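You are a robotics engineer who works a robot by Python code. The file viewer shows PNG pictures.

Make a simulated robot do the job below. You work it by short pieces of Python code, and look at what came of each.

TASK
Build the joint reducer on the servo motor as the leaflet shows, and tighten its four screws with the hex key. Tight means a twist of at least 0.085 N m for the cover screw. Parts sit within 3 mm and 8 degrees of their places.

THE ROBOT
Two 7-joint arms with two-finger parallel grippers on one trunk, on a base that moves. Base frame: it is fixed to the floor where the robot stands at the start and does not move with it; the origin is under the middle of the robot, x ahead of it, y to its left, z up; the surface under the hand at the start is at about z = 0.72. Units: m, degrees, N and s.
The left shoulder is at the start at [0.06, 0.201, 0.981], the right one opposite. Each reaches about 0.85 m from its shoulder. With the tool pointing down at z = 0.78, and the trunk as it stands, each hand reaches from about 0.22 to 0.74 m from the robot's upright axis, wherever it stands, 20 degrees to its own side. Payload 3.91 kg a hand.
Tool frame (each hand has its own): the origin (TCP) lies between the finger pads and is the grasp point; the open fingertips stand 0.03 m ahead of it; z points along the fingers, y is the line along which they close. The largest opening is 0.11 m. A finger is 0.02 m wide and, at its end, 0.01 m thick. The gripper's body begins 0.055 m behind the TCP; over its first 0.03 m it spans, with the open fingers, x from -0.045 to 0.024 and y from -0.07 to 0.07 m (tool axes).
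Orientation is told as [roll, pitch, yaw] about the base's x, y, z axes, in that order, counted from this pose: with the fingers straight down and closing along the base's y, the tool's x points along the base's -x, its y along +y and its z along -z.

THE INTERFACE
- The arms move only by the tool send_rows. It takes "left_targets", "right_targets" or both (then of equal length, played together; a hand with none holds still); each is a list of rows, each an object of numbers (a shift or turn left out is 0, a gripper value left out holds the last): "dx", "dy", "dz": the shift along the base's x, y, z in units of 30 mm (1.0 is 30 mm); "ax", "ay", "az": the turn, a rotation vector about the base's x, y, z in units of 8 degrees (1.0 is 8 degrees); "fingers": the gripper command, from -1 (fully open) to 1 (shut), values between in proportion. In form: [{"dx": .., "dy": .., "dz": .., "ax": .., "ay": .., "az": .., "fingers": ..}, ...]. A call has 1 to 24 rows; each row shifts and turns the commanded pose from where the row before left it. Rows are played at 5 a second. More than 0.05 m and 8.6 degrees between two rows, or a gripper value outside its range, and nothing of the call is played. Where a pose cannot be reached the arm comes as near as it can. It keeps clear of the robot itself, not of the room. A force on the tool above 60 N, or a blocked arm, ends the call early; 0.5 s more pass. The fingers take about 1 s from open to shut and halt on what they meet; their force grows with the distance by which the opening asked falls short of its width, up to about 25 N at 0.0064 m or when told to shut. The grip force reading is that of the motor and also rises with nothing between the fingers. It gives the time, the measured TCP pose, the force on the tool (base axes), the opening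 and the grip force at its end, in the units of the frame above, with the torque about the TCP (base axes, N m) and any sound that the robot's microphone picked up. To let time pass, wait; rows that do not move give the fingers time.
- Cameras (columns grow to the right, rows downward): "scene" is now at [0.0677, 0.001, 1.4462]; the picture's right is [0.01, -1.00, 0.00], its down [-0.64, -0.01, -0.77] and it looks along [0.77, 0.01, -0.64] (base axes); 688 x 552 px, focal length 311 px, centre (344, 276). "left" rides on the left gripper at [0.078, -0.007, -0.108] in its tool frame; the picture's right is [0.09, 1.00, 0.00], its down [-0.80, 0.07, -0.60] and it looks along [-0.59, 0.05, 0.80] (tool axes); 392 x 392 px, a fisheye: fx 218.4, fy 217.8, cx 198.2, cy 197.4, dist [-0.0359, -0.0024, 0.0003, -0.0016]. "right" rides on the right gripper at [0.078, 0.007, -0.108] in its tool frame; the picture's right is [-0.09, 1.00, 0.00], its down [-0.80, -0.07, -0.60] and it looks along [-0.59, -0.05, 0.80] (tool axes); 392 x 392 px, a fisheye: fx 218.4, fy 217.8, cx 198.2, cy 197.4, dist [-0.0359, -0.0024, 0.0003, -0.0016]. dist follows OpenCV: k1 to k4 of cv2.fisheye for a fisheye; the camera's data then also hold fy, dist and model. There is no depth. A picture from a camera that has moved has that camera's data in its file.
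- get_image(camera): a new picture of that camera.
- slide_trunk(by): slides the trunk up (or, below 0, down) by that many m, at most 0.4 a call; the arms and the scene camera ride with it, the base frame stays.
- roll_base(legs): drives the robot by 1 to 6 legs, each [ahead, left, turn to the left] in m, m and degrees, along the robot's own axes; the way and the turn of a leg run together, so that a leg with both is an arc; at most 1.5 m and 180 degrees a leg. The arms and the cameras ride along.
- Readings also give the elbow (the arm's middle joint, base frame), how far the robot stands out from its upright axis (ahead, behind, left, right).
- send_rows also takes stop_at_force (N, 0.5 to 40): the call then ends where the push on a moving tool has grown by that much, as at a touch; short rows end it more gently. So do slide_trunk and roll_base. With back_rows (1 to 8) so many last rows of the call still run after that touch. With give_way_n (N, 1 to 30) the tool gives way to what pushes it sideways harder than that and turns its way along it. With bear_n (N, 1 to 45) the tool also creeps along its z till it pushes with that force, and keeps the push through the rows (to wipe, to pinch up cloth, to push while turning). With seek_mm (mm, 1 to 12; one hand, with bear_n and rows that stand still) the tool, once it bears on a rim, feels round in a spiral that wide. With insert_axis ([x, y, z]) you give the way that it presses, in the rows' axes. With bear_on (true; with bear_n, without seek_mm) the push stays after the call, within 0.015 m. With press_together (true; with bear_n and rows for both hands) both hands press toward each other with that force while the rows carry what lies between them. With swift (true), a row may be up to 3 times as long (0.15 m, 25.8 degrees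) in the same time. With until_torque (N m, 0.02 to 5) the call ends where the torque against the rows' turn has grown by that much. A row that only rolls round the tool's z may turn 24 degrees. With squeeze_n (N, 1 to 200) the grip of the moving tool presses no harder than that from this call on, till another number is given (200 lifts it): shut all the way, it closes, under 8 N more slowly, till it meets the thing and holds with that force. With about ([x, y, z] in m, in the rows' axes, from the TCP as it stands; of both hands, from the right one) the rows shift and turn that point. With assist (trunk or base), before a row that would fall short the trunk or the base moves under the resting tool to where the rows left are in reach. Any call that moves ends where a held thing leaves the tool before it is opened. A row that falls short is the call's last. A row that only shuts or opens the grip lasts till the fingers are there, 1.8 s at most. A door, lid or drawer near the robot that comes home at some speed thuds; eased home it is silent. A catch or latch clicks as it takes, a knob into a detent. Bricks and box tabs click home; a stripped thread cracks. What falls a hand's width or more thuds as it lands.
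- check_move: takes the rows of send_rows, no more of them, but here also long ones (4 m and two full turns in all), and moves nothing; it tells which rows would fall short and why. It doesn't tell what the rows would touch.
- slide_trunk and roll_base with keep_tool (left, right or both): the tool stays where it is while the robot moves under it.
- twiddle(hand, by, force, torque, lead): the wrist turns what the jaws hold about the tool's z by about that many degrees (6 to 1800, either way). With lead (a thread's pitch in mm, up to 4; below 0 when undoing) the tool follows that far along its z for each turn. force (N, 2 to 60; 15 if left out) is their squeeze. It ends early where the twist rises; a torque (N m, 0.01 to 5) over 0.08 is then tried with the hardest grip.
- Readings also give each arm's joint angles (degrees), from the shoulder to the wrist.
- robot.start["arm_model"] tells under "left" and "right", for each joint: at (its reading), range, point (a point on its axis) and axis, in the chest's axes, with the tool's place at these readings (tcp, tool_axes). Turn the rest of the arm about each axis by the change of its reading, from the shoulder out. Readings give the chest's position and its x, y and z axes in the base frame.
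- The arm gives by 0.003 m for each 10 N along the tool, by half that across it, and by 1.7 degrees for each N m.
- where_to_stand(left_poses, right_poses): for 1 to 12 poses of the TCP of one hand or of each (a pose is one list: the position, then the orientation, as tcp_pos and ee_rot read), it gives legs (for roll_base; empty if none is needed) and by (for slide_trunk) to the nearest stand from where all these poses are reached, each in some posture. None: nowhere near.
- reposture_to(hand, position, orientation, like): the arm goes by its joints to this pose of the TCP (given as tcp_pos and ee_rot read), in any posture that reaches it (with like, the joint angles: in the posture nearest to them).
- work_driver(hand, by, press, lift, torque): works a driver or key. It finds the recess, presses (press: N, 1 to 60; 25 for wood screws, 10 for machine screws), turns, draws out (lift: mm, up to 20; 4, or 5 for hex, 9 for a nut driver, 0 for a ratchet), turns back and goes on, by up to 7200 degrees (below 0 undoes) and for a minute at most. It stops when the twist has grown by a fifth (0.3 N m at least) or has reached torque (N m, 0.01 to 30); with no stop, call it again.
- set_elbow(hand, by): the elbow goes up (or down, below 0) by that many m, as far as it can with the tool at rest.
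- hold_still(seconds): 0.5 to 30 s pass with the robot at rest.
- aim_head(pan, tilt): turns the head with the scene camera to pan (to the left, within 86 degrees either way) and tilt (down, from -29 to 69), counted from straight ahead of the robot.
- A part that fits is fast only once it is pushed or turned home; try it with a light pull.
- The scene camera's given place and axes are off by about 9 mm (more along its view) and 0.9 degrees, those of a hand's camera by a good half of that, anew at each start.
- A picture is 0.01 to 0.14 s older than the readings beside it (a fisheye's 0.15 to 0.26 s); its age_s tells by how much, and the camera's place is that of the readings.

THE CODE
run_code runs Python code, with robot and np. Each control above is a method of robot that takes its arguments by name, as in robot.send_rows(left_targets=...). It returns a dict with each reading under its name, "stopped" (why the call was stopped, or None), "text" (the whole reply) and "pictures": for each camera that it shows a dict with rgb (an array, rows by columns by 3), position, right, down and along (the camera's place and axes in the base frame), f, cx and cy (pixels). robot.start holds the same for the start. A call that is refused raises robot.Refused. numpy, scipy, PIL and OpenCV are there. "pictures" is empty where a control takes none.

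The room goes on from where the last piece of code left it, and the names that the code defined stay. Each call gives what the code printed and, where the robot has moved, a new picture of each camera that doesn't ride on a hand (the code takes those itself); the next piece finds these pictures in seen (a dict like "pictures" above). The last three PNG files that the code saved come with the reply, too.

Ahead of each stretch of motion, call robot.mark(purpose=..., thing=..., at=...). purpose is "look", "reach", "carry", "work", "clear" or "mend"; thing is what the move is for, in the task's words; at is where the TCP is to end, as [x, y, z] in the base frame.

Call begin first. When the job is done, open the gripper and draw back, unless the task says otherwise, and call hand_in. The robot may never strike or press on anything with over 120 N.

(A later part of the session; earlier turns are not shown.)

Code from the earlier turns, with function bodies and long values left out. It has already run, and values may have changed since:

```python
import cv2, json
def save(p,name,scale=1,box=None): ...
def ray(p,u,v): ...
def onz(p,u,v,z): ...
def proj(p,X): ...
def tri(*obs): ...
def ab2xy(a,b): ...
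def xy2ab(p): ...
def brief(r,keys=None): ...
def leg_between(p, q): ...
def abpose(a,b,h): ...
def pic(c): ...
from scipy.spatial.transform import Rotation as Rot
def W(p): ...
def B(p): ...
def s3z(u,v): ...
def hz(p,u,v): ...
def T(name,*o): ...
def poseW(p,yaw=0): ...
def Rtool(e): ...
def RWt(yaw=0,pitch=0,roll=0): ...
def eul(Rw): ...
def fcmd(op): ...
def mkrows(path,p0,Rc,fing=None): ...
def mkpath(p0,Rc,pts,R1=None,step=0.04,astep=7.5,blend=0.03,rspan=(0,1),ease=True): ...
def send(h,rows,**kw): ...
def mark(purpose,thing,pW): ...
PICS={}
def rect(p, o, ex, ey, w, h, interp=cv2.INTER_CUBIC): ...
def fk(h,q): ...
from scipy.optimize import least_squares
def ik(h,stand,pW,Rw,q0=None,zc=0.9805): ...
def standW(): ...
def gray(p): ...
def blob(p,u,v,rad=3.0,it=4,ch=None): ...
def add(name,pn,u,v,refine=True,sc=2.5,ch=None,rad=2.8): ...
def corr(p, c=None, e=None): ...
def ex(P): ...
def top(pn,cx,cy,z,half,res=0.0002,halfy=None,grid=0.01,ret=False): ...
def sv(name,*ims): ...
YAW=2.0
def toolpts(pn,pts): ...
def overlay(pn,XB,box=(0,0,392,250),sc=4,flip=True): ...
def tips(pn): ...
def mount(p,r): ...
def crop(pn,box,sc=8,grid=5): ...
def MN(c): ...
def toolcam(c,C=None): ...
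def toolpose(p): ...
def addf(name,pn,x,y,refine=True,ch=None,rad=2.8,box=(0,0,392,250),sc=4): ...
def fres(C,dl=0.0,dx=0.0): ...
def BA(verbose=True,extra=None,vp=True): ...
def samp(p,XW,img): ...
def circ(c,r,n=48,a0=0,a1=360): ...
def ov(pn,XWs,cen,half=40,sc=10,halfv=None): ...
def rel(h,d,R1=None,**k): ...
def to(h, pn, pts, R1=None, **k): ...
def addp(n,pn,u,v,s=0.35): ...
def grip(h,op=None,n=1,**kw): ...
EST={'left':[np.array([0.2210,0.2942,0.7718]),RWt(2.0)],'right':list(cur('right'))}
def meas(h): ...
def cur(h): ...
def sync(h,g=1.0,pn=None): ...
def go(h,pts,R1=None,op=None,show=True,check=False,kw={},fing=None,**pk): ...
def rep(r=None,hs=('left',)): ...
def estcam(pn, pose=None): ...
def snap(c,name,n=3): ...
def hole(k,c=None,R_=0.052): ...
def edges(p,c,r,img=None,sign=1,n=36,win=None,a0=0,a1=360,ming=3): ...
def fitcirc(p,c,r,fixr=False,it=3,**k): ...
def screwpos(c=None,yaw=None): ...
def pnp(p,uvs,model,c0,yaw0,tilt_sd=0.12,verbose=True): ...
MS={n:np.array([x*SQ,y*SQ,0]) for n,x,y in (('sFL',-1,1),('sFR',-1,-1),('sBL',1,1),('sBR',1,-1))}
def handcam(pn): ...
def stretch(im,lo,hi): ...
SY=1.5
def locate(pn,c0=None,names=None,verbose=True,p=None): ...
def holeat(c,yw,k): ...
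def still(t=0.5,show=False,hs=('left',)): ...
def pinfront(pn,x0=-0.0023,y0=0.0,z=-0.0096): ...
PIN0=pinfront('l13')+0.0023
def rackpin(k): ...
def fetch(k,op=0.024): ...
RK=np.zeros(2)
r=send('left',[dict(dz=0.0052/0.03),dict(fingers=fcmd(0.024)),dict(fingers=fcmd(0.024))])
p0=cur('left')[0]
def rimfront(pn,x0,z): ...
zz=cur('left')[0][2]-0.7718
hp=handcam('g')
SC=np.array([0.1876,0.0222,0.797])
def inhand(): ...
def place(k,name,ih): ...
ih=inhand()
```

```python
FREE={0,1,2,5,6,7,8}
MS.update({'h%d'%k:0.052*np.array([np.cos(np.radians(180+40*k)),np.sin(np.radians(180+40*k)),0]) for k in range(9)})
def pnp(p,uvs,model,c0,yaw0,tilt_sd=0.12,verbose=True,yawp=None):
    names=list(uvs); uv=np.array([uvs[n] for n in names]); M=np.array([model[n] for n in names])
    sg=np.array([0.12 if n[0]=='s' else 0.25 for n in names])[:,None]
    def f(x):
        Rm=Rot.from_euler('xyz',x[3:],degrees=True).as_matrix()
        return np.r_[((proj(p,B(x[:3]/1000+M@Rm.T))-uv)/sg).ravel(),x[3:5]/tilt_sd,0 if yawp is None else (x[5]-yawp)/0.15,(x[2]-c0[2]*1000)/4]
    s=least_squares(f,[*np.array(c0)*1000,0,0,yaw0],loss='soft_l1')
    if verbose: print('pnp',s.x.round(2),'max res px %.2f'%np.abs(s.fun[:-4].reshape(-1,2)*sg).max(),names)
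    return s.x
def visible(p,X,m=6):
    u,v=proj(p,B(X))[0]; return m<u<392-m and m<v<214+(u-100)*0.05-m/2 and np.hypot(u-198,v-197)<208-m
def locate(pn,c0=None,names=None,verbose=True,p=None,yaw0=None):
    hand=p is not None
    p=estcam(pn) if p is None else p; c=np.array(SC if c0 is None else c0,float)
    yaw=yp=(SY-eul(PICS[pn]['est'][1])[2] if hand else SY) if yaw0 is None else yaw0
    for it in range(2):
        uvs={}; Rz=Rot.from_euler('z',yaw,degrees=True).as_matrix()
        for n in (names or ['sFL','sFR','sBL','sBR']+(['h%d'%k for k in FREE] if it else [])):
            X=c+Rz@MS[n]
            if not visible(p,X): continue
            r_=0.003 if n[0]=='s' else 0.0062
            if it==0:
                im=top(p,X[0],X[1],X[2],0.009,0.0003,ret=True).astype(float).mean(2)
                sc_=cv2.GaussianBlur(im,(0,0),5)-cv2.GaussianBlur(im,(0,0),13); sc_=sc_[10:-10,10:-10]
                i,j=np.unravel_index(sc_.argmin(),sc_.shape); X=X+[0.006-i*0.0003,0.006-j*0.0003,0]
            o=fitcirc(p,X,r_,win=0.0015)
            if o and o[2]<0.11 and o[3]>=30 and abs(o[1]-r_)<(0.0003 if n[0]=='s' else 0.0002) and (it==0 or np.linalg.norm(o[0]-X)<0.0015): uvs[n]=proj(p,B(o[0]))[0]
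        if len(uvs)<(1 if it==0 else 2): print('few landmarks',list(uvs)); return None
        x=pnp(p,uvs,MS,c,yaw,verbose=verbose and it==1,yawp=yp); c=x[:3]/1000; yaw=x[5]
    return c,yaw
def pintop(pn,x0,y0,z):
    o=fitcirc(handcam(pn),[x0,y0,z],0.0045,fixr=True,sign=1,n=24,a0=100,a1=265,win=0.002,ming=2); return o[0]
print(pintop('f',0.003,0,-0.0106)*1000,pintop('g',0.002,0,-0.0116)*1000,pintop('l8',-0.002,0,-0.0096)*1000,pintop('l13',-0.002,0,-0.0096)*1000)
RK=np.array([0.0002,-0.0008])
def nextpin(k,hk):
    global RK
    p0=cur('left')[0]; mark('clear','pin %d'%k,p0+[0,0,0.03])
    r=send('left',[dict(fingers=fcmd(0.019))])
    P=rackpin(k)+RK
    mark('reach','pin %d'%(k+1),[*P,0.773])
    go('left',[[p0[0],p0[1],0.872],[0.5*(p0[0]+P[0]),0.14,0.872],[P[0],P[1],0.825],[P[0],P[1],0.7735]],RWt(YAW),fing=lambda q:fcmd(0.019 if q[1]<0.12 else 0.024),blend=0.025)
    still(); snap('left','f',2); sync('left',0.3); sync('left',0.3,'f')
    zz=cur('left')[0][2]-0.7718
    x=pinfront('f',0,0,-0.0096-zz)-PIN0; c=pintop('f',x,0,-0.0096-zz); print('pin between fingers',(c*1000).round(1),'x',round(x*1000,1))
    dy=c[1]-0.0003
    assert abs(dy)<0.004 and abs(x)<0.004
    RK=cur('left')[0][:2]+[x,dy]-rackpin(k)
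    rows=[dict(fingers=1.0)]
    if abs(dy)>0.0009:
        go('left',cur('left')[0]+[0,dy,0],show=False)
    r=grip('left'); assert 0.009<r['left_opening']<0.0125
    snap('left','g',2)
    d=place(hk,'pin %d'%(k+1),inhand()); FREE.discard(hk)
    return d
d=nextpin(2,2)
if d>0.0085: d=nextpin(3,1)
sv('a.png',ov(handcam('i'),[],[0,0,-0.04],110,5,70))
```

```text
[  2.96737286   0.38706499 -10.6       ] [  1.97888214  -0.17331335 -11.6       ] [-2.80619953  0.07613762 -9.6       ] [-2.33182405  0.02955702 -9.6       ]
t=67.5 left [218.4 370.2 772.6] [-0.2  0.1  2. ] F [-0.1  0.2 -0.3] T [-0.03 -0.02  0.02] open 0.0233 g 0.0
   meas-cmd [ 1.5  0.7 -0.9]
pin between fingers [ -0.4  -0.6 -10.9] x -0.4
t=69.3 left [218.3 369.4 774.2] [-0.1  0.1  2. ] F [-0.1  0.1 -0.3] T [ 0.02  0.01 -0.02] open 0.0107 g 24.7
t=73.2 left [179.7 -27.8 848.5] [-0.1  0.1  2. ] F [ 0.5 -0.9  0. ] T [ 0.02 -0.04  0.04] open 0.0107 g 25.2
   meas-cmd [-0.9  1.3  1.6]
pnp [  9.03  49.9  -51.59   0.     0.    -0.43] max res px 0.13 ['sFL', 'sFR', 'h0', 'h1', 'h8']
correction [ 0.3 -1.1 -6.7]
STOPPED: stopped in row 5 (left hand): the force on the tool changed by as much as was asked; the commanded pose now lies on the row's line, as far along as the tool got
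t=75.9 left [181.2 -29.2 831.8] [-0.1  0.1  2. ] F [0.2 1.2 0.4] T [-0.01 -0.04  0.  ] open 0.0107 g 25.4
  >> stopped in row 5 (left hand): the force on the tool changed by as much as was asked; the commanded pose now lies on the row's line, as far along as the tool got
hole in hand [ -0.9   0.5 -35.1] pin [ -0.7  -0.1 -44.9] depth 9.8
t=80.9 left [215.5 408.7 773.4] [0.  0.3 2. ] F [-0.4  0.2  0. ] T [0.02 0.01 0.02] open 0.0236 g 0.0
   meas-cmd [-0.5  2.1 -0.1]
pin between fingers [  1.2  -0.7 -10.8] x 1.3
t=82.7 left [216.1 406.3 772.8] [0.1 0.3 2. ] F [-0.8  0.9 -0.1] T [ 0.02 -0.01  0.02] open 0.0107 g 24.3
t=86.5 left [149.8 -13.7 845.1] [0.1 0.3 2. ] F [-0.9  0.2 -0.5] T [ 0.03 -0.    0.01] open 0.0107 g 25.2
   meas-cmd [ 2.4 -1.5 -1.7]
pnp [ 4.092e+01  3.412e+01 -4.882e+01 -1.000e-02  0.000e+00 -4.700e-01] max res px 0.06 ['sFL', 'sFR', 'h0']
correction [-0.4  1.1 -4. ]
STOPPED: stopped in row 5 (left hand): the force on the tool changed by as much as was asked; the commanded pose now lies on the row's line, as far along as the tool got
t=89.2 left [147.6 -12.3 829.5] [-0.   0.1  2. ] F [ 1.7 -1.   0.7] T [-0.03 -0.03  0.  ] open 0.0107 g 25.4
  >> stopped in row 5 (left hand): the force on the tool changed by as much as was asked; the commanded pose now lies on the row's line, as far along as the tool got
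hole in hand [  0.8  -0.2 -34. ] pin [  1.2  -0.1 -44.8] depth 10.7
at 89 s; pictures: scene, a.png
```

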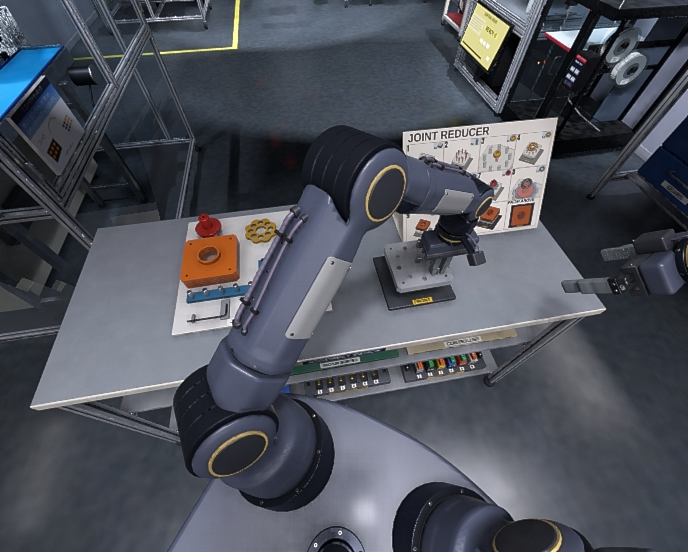

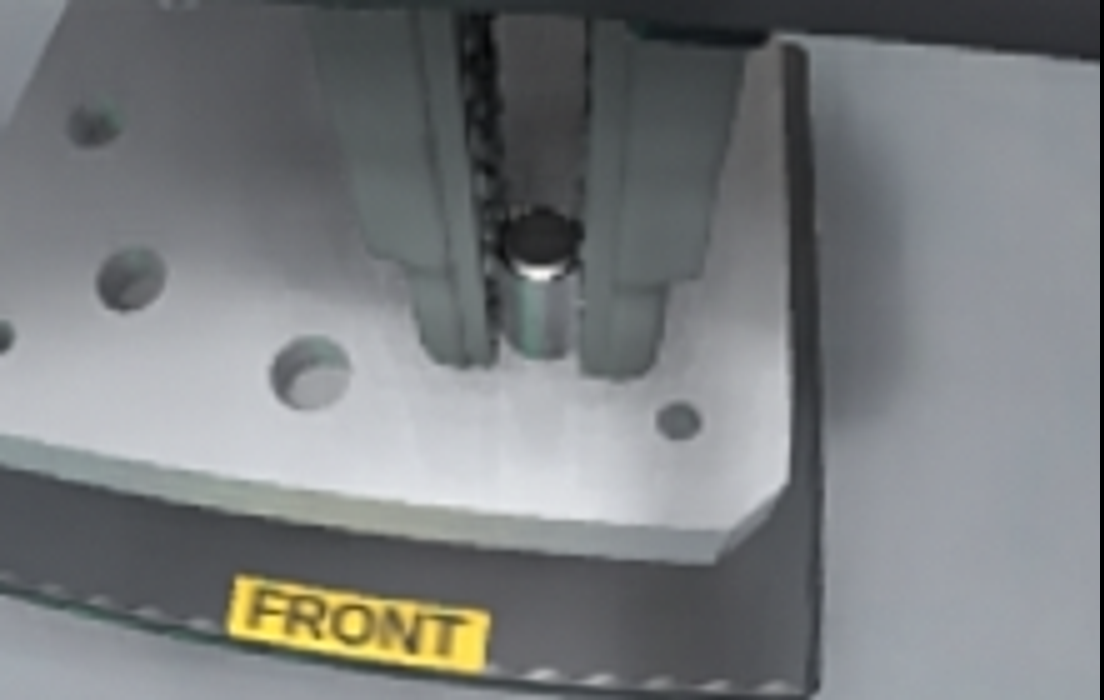

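```python
PICS['f4']=PICS['f']
for k,hk in ((4,0),(5,8),(6,7)):
    d=nextpin(k,hk); PICS['f%d'%(k+1)]=PICS['f']; PICS['h%d'%(k+1)]=PICS['h']
    if d<0.0085: break
sv('a.png',ov(handcam('i'),[],[0,0,-0.04],110,5,70))
sv('b.png',overlay('f7',None))
```

```text
t=93.8 left [215.8 444.7 773.6] [-0.1  0.2  2. ] F [0.6 0.2 0.2] T [-0.01 -0.02  0.02] open 0.0238 g 0.1
   meas-cmd [-0.   0.3  0.1]
pin between fingers [  0.2   0.9 -11.8] x 0.2
t=95.1 left [215.8 444.8 773.8] [0.  0.3 2. ] F [0.3 1.8 1. ] T [ 0.04  0.02 -0.02] open 0.0105 g 25.3
t=99.1 left [136.9  21.4 847.1] [-0.   0.2  2. ] F [ 0.3 -1.3 -0.3] T [-0.03 -0.01 -0.02] open 0.0105 g 24.9
   meas-cmd [ 1.7  0.4 -0.7]
pnp [ 5.161e+01 -7.000e-01 -5.147e+01 -2.000e-02  0.000e+00 -4.400e-01] max res px 0.05 ['sFL', 'sFR', 'h8']
correction [-0.9 -0.2 -5.7]
STOPPED: stopped in row 5 (left hand): the force on the tool changed by as much as was asked; the commanded pose now lies on the row's line, as far along as the tool got
t=101.8 left [135.7  20.2 834. ] [-0.1  0.2  2. ] F [-0.5 -0.9  0.2] T [-0.    0.05 -0.01] open 0.0105 g 24.8
  >> stopped in row 5 (left hand): the force on the tool changed by as much as was asked; the commanded pose now lies on the row's line, as far along as the tool got
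hole in hand [  0.1   0.2 -36.2] pin [  0.5  -0.1 -45.8] depth 9.6
t=107.1 left [214.9 483.  770.8] [-0.1  0.1  2. ] F [-1.1  0.3  0.6] T [-0.01 -0.02 -0.02] open 0.0238 g 0.2
   meas-cmd [-0.3  0.3 -2.7]
pin between fingers [ 0.6  0.7 -9.8] x 0.6
t=108.3 left [215.8 480.9 771.7] [-0.1  0.2  2. ] F [0.6 0.1 0. ] T [ 0.02  0.01 -0.02] open 0.0108 g 25.4
t=112.2 left [144.8  53.9 844.3] [-0.1  0.2  2. ] F [-0.4  0.1 -0.7] T [-0.05  0.02  0.  ] open 0.0107 g 25.6
   meas-cmd [-1.4 -0.7 -1.5]
pnp [ 4.081e+01 -3.326e+01 -4.842e+01  1.000e-02  0.000e+00 -5.200e-01] max res px 0.01 ['sFL', 'sFR']
correction [ 0.6  0.6 -4.6]
STOPPED: stopped in row 3 (left hand): the force on the tool changed by as much as was asked; the commanded pose now lies on the row's line, as far along as the tool got
t=114.4 left [148.1  57.  840.3] [-0.   0.2  2. ] F [-0.4  0.6 -0.1] T [ 0.02  0.01 -0.01] open 0.0107 g 25.1
  >> stopped in row 3 (left hand): the force on the tool changed by as much as was asked; the commanded pose now lies on the row's line, as far along as the tool got
hole in hand [ -0.7  -1.5 -43.7] pin [  0.7  -0.1 -43.8] depth 0.1
Traceback (most recent call last):
  File "code40", line 7, in <module>
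    sv('b.png',overlay('f7',None))
               ~~~~~~~^^^^^^^^^^^
  File "code20", line 10, in overlay
    p=corr(PICS[pn]); im=Image.fromarray(p['rgb']).crop(box); im=np.array(im.resize((im.width*sc,im.height*sc),Image.BICUBIC))
           ~~~~^^^^
KeyError: 'f7'
at 114 s; pictures: scene, a.png
```

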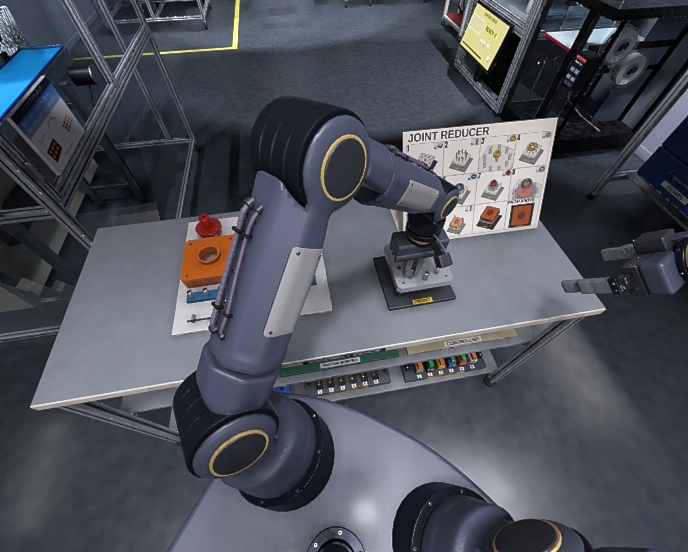

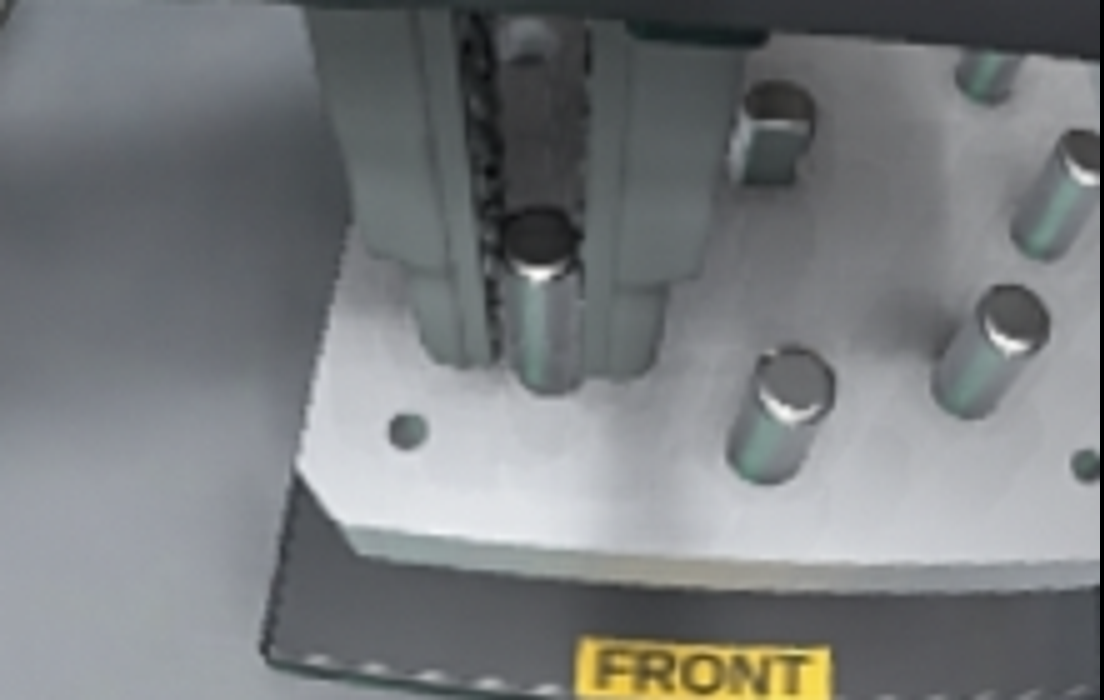

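```python
def retry(k,ih):
    Rz=Rot.from_euler('z',YAW,degrees=True).as_matrix()
    still(); snap('left','h',2); hp=handcam('h')
    c,yw=locate('h',Rz.T@(SC-cur('left')[0]),p=hp); d=Rz@(holeat(c,yw,k)-ih); print('correction',(d*1000).round(1))
    assert np.linalg.norm(d[:2])<0.005
    p0=cur('left')[0]; rim=p0[2]+d[2]
    go('left',p0+[d[0],d[1],0.0004],show=False); p1=cur('left')[0]
    r=go('left',[p1[0],p1[1],rim-0.018],step=0.005,ease=False,kw=dict(stop_at_force=7),show=False)
    EST['left']=[np.array([p1[0],p1[1],meas('left')[0][2]]),RWt(YAW)]
    rep(r); snap('left','i',2); hp=handcam('i'); c,yw=locate('i',Rz.T@(SC-cur('left')[0]),p=hp,verbose=False)
    Hh=holeat(c,yw,k); depth=Hh[2]-ih[2]; print('hole in hand',(Hh*1000).round(1),'pin',(ih*1000).round(1),'depth %.1f'%(depth*1000))
    return depth
ih=np.array([0.0007,-0.0001,-0.0438])
d=retry(8,ih)
```

```text
pnp [ 3.978e+01 -3.524e+01 -4.380e+01 -1.000e-02  0.000e+00 -4.500e-01] max res px 0.01 ['sFL', 'sFR']
correction [-0.4 -1.4 -0. ]
STOPPED: stopped in row 4 (left hand): the force on the tool changed by as much as was asked; the commanded pose now lies on the row's line, as far along as the tool got
t=116.7 left [146.8  55.  829.6] [-0.1  0.2  2. ] F [ 0.5 -0.9  0.6] T [ 0.01  0.   -0.01] open 0.0107 g 24.5
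  >> stopped in row 4 (left hand): the force on the tool changed by as much as was asked; the commanded pose now lies on the row's line, as far along as the tool got
hole in hand [  0.2  -0.3 -33.8] pin [  0.7  -0.1 -43.8] depth 10.0
at 117 s; pictures: scene
```

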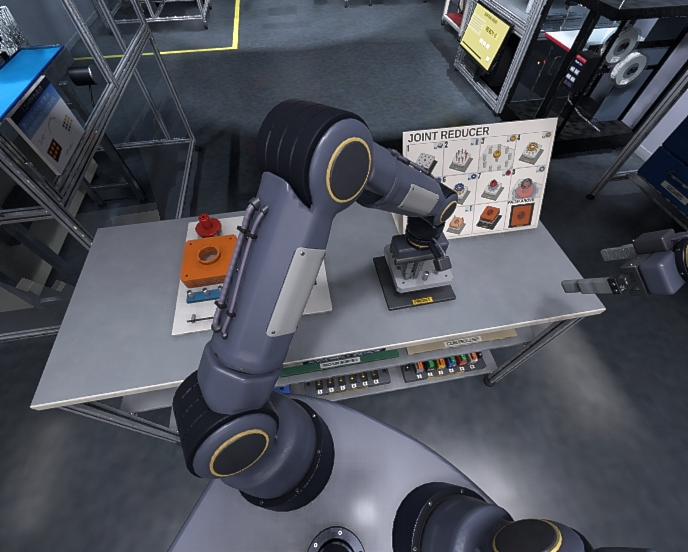

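```python
PIN0+=0.0004
def place(k,name,ih,gain=0.5):
    Rz=Rot.from_euler('z',YAW,degrees=True).as_matrix()
    H=hole(k); t=H-Rz@ih; p0=cur('left')[0]
    mark('carry',name,t-[0,0,0.01])
    go('left',[[p0[0],p0[1],0.83],[0.5*(p0[0]+t[0]),0.17,0.882],[t[0],t[1],0.882],t+[0,0,0.005]],blend=0.025)
    still(); snap('left','h',2); hp=handcam('h')
    c,yw=locate('h',Rz.T@(SC-cur('left')[0]),p=hp); d=Rz@(holeat(c,yw,k)-ih); print('correction',(d*1000).round(1))
    assert np.linalg.norm(d[:2])<0.005 and 0.002<-d[2]<0.009
    p0=cur('left')[0]; rim=p0[2]+d[2]
    go('left',p0+[gain*d[0],gain*d[1],d[2]+0.003],show=False)
    p1=cur('left')[0]
    r=go('left',[p1[0],p1[1],rim-0.018],step=0.005,ease=False,kw=dict(stop_at_force=7),show=False)
    EST['left']=[np.array([p1[0],p1[1],meas('left')[0][2]]),RWt(YAW)]
    rep(r); snap('left','i',2); hp=handcam('i'); c,yw=locate('i',Rz.T@(SC-cur('left')[0]),p=hp,verbose=False)
    Hh=holeat(c,yw,k); depth=Hh[2]-ih[2]; print('hole in hand',(Hh*1000).round(1),'pin',(ih*1000).round(1),'depth %.1f'%(depth*1000))
    if abs(depth)<0.002: depth=retry(k,ih)
    return depth
for k,hk in ((6,7),(7,6),(8,5)):
    d=nextpin(k,hk); PICS['f%d'%(k+1)]=PICS['f']; PICS['h%d'%(k+1)]=PICS['h']
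    if d<0.0085: break
sv('a.png',ov(handcam('i'),[],[-0.04,0,-0.04],130,5,90))
sv('b.png',overlay('f8',None))
```

```text
t=121.6 left [214.4 521.6 775.7] [-0.1  0.2  2. ] F [ 0.2  0.4 -1. ] T [-0.    0.01  0.01] open 0.0235 g 0.0
   meas-cmd [-0.2  0.9  2.2]
pin between fingers [ -1.3  -1.8 -12.1] x -1.5
t=123.5 left [215.7 520.4 776. ] [-0.   0.2  2. ] F [-1.2  1.   1.8] T [0.06 0.08 0.03] open 0.0105 g 24.4
t=127.7 left [175.8  73.2 848.3] [-0.   0.2  2. ] F [-0.1 -0.5  0.3] T [-0.01  0.02  0.  ] open 0.0105 g 25.3
   meas-cmd [-1.9 -0.   0.2]
pnp [ 10.95 -51.5  -51.51  -0.    -0.    -0.5 ] max res px 0.00 ['sFL', 'sFR']
correction [ 2.8 -0.  -5.4]
STOPPED: stopped in row 5 (left hand): the force on the tool changed by as much as was asked; the commanded pose now lies on the row's line, as far along as the tool got
t=130.1 left [176.9  72.6 834.4] [0.  0.8 1.9] F [-3.6  0.1  0. ] T [-0.01  0.1   0.  ] open 0.0105 g 25.4
  >> stopped in row 5 (left hand): the force on the tool changed by as much as was asked; the commanded pose now lies on the row's line, as far along as the tool got
hole in hand [  0.1   0.1 -38.2] pin [ -0.5  -0.1 -46.1] depth 7.9
Traceback (most recent call last):
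  File "code42", line 24, in <module>
    sv('b.png',overlay('f8',None))
               ~~~~~~~^^^^^^^^^^^
  File "code20", line 10, in overlay
    p=corr(PICS[pn]); im=Image.fromarray(p['rgb']).crop(box); im=np.array(im.resize((im.width*sc,im.height*sc),Image.BICUBIC))
           ~~~~^^^^
KeyError: 'f8'
at 130 s; pictures: scene, a.png
```

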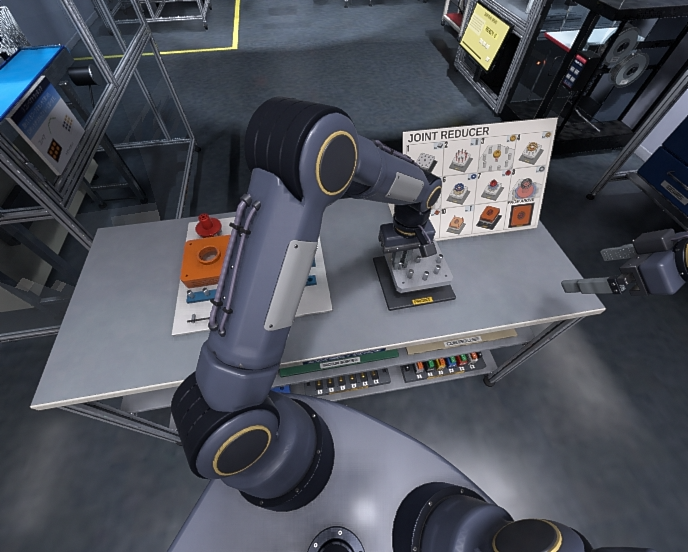

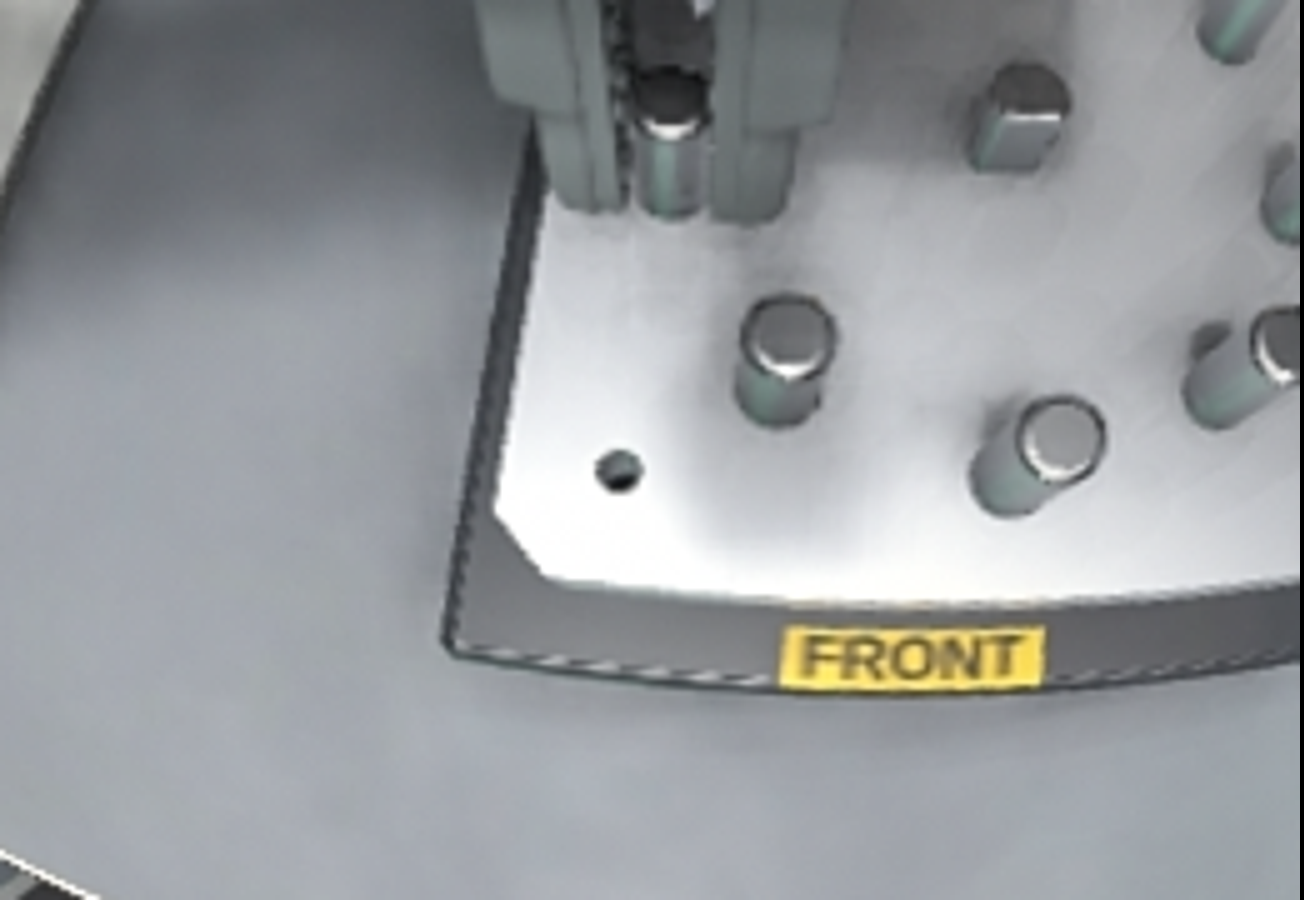

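```python
for k,hk in ((7,6),(8,5)):
    d=nextpin(k,hk); PICS['f%d'%(k+1)]=PICS['f']; PICS['h%d'%(k+1)]=PICS['h']
    if d<0.0075: break
hp=handcam('i'); c,yw=locate('i',Rot.from_euler('z',-YAW,degrees=True).apply(SC-cur('left')[0]),p=hp)
sv('a.png',ov(hp,[np.vstack([circ(holeat(c,yw,k)+[0,0,0.024],0.0048,24) for k in range(9)])],c,130,6,90))
sv('b.png',overlay('f8',None))
```

```text
t=135.0 left [212.6 556.8 772.3] [-0.1  0.5  1.9] F [-0.4 -0.6  1.1] T [ 0.   -0.01  0.01] open 0.0239 g 0.1
   meas-cmd [ 0.3  0.  -1.2]
pin between fingers [  1.7   0.  -10.6] x 1.3
t=136.3 left [212.5 556.8 772.7] [-0.1  0.6  1.9] F [-0.2 -0.5  0.4] T [0.   0.   0.03] open 0.0107 g 24.9
t=140.4 left [212.9  67.4 850.1] [0.  0.3 1.9] F [ 0.3  0.2 -0.3] T [-0.01 -0.04 -0.02] open 0.0107 g 25.0
   meas-cmd [ 1.5 -0.6  3.5]
pnp [-25.95 -44.76 -52.92   0.    -0.27  -0.42] max res px 0.25 ['sFL', 'sFR', 'sBR']
correction [-0.7  0.2 -8.4]
STOPPED: stopped in row 5 (left hand): the force on the tool changed by as much as was asked; the commanded pose now lies on the row's line, as far along as the tool got
t=142.9 left [211.3  68.1 831.7] [-0.1  0.4  1.9] F [-1.4  0.1 -0.2] T [-0.03  0.07  0.  ] open 0.0107 g 24.9
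  >> stopped in row 5 (left hand): the force on the tool changed by as much as was asked; the commanded pose now lies on the row's line, as far along as the tool got
hole in hand [  1.6  -0.2 -35.2] pin [  1.   -0.1 -44.6] depth 9.3
t=148.3 left [210.4 594.7 771.7] [0.1 0.1 1.9] F [-0.3  0.4  0.3] T [ 0.    0.   -0.02] open 0.0237 g 0.0
   meas-cmd [-2.6  0.1 -1.8]
pin between fingers [ -1.8  -2.  -10.5] x -1.2
t=150.2 left [212.  593.1 771.9] [0.2 0.2 1.9] F [-0.4  0.1 -0.5] T [-0.01  0.01 -0.01] open 0.0104 g 25.2
t=154.6 left [237.3  42.8 845.2] [0.2 0.1 1.9] F [ 1.  -0.6  0.4] T [-0.01 -0.01 -0.04] open 0.0104 g 24.4
   meas-cmd [-0.2  1.4 -1.3]
pnp [-50.09 -18.54 -48.65   0.06  -0.07  -0.51] max res px 0.17 ['sFL', 'sFR', 'sBL', 'sBR']
correction [ 0.5 -1.1 -4.1]
STOPPED: stopped in row 4 (left hand): the force on the tool changed by as much as was asked; the commanded pose now lies on the row's line, as far along as the tool got
t=156.8 left [238.3  42.7 840.6] [0.2 0.1 1.9] F [-0.2 -0.5  0.1] T [ 0.01  0.   -0.04] open 0.0104 g 25.1
  >> stopped in row 4 (left hand): the force on the tool changed by as much as was asked; the commanded pose now lies on the row's line, as far along as the tool got
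hole in hand [ -1.8  -1.1 -43.1] pin [ -1.5  -0.1 -44.5] depth 1.4
pnp [-5.046e+01 -1.853e+01 -4.334e+01 -1.000e-02 -9.000e-02 -4.600e-01] max res px 0.32 ['sFL', 'sFR', 'sBL', 'sBR']
correction [ 0.1 -1.   1.2]
STOPPED: stopped in row 3 (left hand): the force on the tool changed by as much as was asked; the commanded pose now lies on the row's line, as far along as the tool got
t=158.6 left [237.8  41.6 839.3] [0.2 0.1 1.9] F [ 0.7  0.2 -0.8] T [-0.01 -0.02  0.02] open 0.0104 g 25.0
  >> stopped in row 3 (left hand): the force on the tool changed by as much as was asked; the commanded pose now lies on the row's line, as far along as the tool got
hole in hand [ -1.2   0.8 -43.2] pin [ -1.5  -0.1 -44.5] depth 1.3
pnp [-5.019e+01 -1.662e+01 -4.322e+01  1.000e-02 -0.000e+00 -4.000e-01] max res px 0.02 ['sFL', 'sFR']
at 159 s; pictures: scene, a.png, b.png
```

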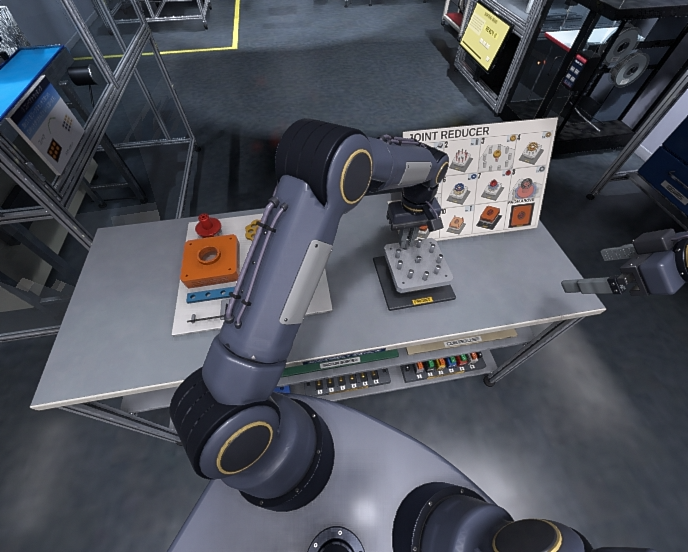

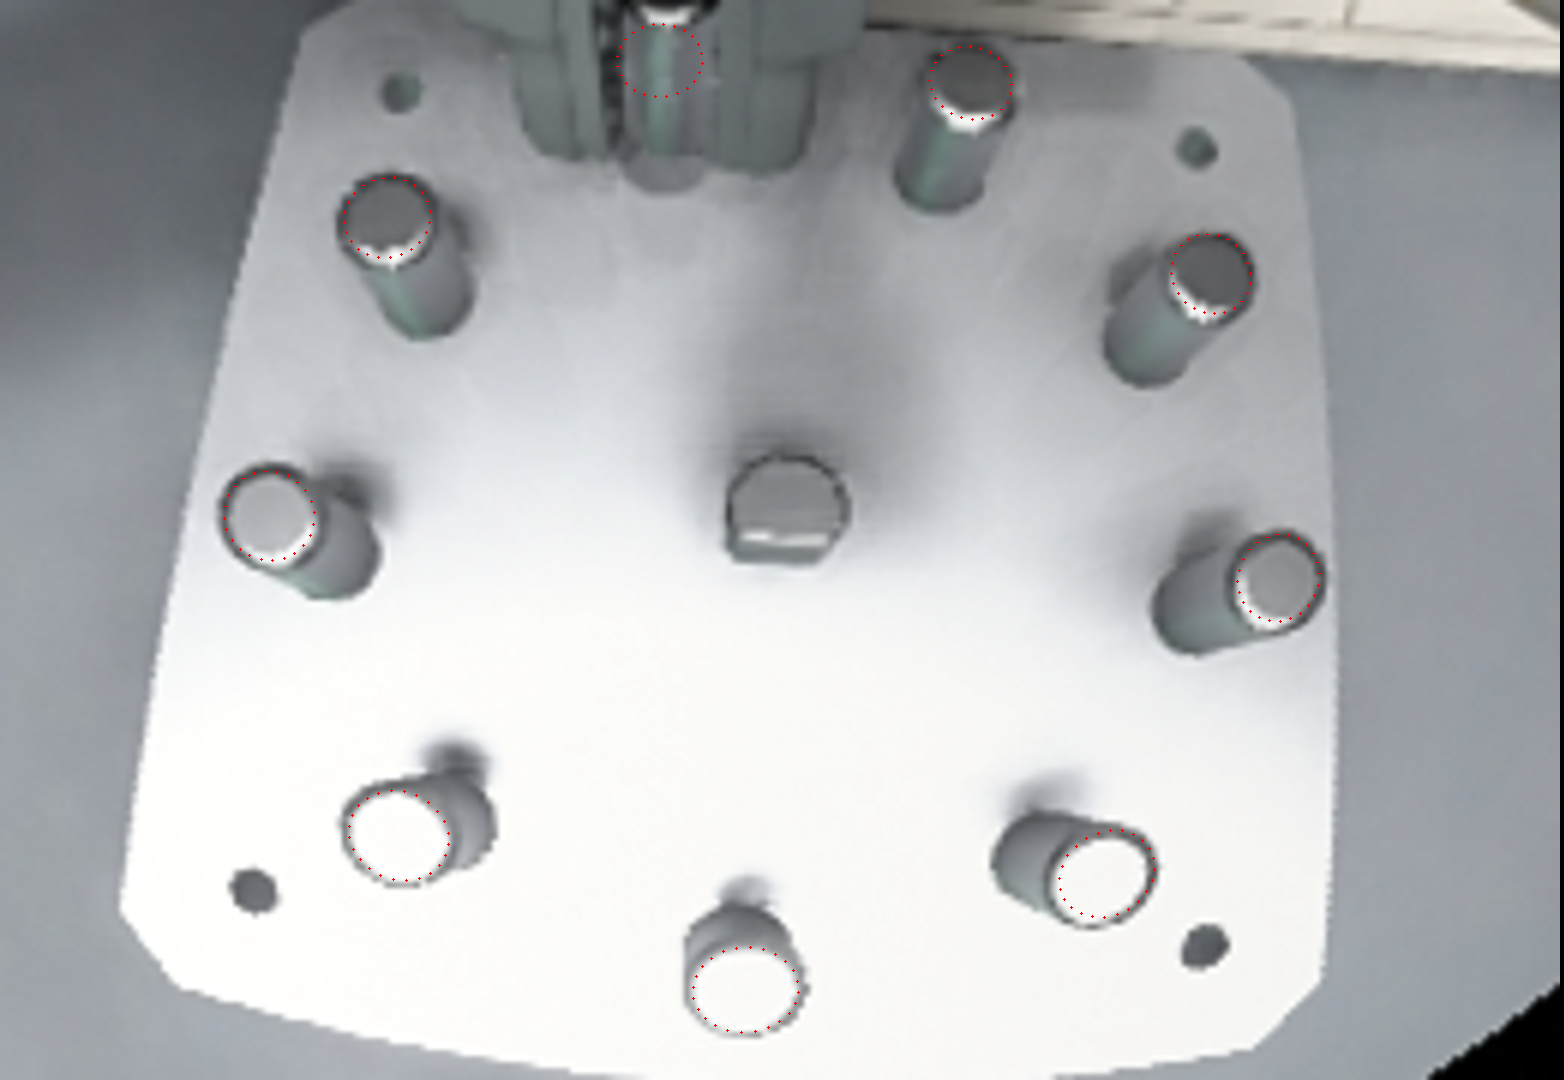

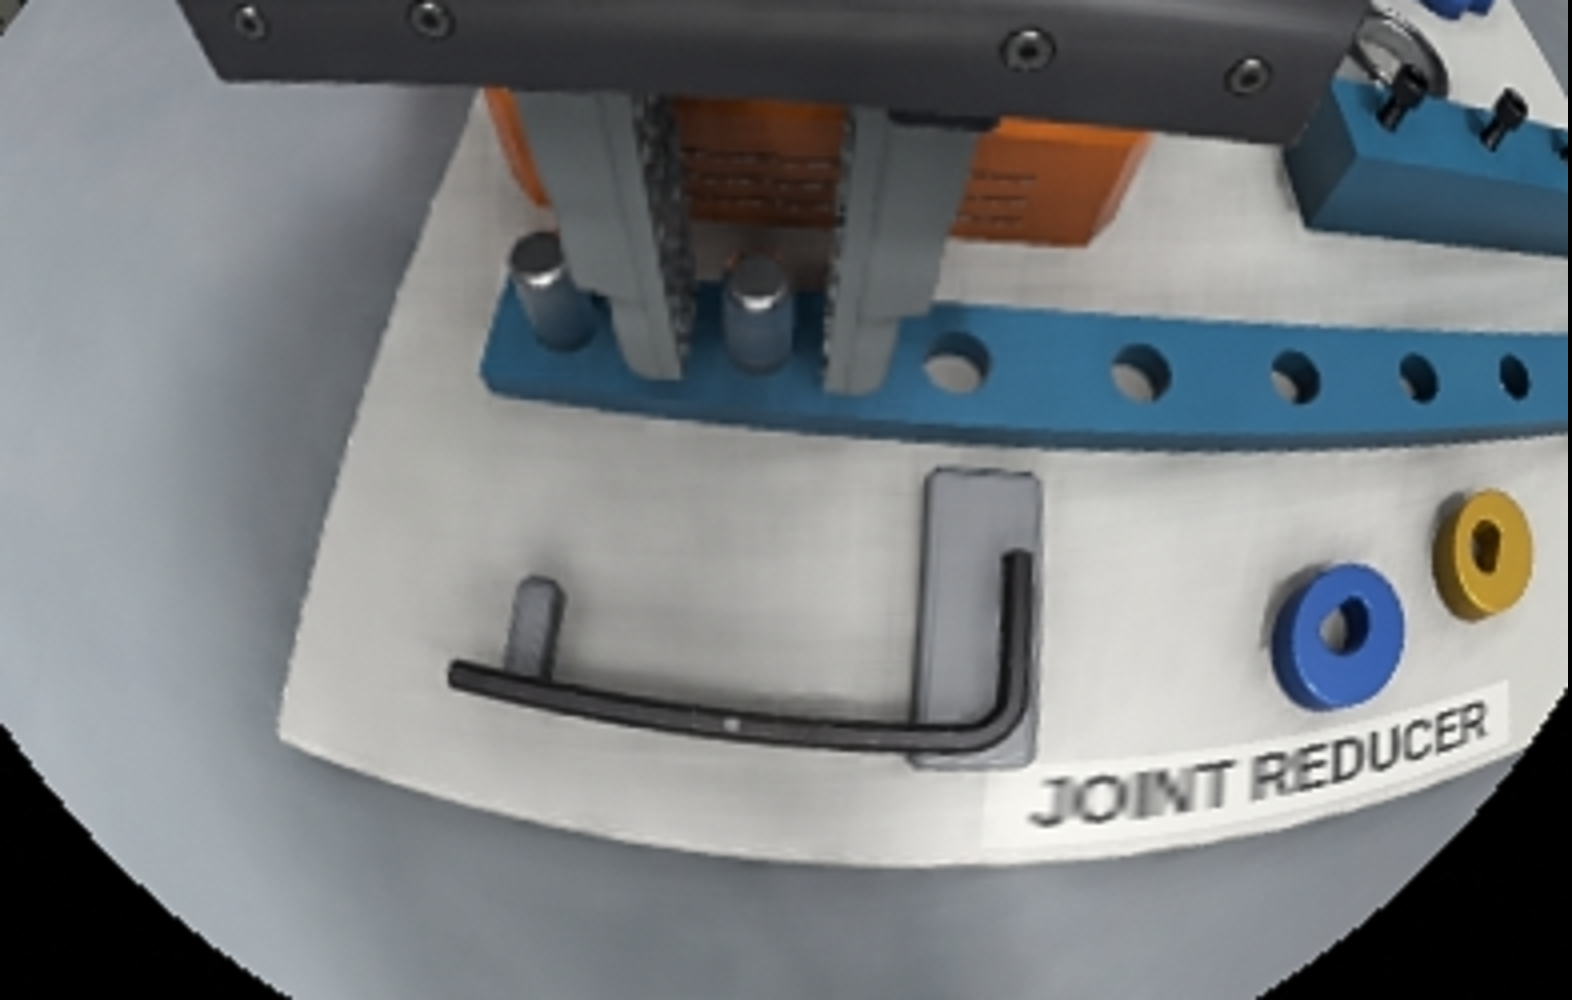

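```python
still(); snap('left','j',4); hp=handcam('j'); c,yw=locate('j',Rot.from_euler('z',-YAW,degrees=True).apply(SC-cur('left')[0]),p=hp); Hh=holeat(c,yw,5); print(Hh*1000)
hg=handcam('g'); hf=handcam('f')
sv('a.png',stretch(ov(hp,[circ(Hh,0.0062),circ([-0.0015,0,-0.0105],0.0045),circ([-0.0015,0,-0.0435],0.006)],[0,0,-0.03],22,14),20,170),stretch(ov(hg,[circ([-0.0015,0,-0.0105],0.0045)],[0,0,-0.03],22,14),10,140),stretch(ov(hf,[circ([-0.0015,0,-0.0105],0.0045)],[0,0,-0.03],22,14),10,140))
```

```text
pnp [-49.86 -16.99 -43.15  -0.06  -0.12  -0.45] max res px 0.19 ['sFL', 'sFR', 'sBL', 'sBR']
[ -0.85847875   0.40868855 -43.14904155]
at 159 s; pictures: scene, a.png
```

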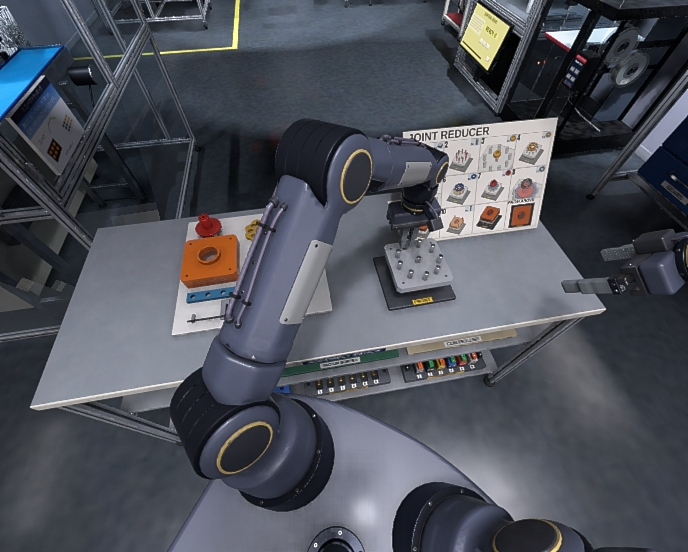

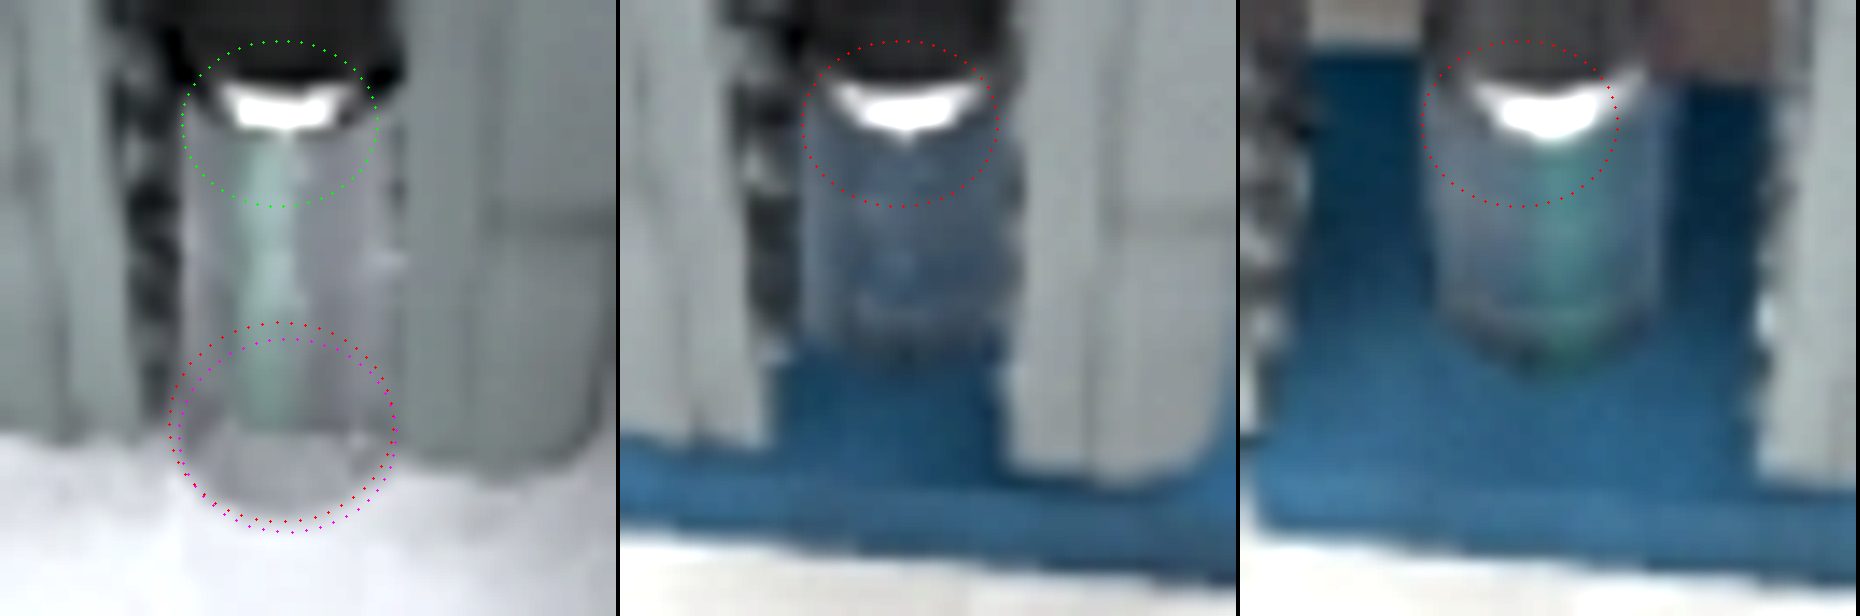

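```python
x=pinfront('j',0.004,0,-0.0093)-PIN0; print(x)
mark('mend','pin 9',[0.2325,0.042,0.83])
ih=np.array([x,-0.0001,-0.0433]); Rz=Rot.from_euler('z',YAW,degrees=True).as_matrix()
d=Rz@(Hh-ih); print(d)
p0=cur('left')[0]
go('left',p0+[d[0],d[1],0.0012],show=False); p1=cur('left')[0]
r=go('left',[p1[0],p1[1],p0[2]-0.018],step=0.005,ease=False,kw=dict(stop_at_force=7),show=False)
EST['left']=[np.array([p1[0],p1[1],meas('left')[0][2]]),RWt(YAW)]
rep(r); snap('left','i',2); hp=handcam('i'); c,yw=locate('i',Rz.T@(SC-cur('left')[0]),p=hp,verbose=False)
Hh=holeat(c,yw,5); print('hole in hand',(Hh*1000).round(1),'depth',(Hh[2]-ih[2])*1000)
```

```text
0.0034499546371109377
[-0.00432356  0.00035802  0.00015096]
STOPPED: stopped in row 4 (left hand): the force on the tool changed by as much as was asked; the commanded pose now lies on the row's line, as far along as the tool got
t=161.2 left [233.7  41.3 829.5] [0.2 0.1 1.9] F [ 0.2 -0.1 -0.2] T [ 0.    0.   -0.02] open 0.0104 g 24.9
  >> stopped in row 4 (left hand): the force on the tool changed by as much as was asked; the commanded pose now lies on the row's line, as far along as the tool got
hole in hand [  3.3  -0.  -33.1] depth 10.166632417325786
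at 161 s; pictures: scene
```

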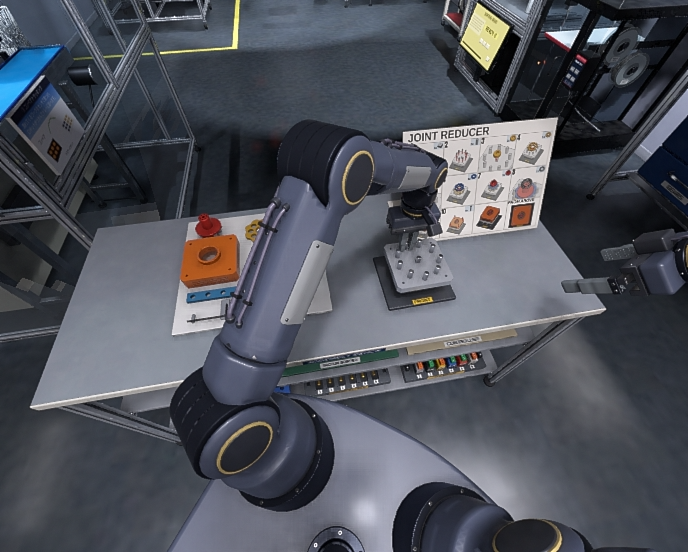

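```python
for n in ('f4','f5','f6'): print(n,PICS[n]['est'][0]*1000)
zt=0.738
sv('a.png',top(estcam('f4'),0.167,0.412,zt,0.03,0.0001,halfy=0.048,grid=0.005),top(estcam('f5'),0.167,0.412,zt,0.03,0.0001,halfy=0.048,grid=0.005))
hp=handcam('j'); cj,yj=locate('j',Rz.T@(SC-PICS['j']['est'][0]),p=hp,verbose=False)
hp9=handcam('l9'); FREE=set(); c9,y9=locate('l9',Rz.T@(SC-PICS['l9']['est'][0]+[0.001,0.003,0]),p=hp9)
print(cj,yj,c9,y9)
def servocam(pn,c,yw):
    # camera in the servo's frame
    Rs=Rot.from_euler('z',-yw,degrees=True).as_matrix(); return estcam(pn,(-Rs@c,Rs@RWt(0)))
sv('b.png',*[top(servocam(n,c_,y_),0,0,z,0.012,0.00005,grid=0.002) for n,c_,y_,z in (('j',cj,yj,0.020),('l9',c9,y9,0.020),('j',cj,yj,0.0))])
```

```text
f4 [215.98871895 406.63232168 773.5       ]
f5 [215.8012872  444.38129762 773.5       ]
f6 [215.15794999 482.75068365 773.5       ]
pnp [-4.762e+01  2.168e+01 -5.774e+01 -3.000e-02  5.000e-02 -5.000e-01] max res px 0.13 ['sFL', 'sFR', 'sBL', 'sBR']
[-0.0498605  -0.01699251 -0.04314904] -0.4494422086279012 [-0.04762293  0.02167845 -0.05774095] -0.4961834691913037
at 161 s; pictures: a.png, b.png
```

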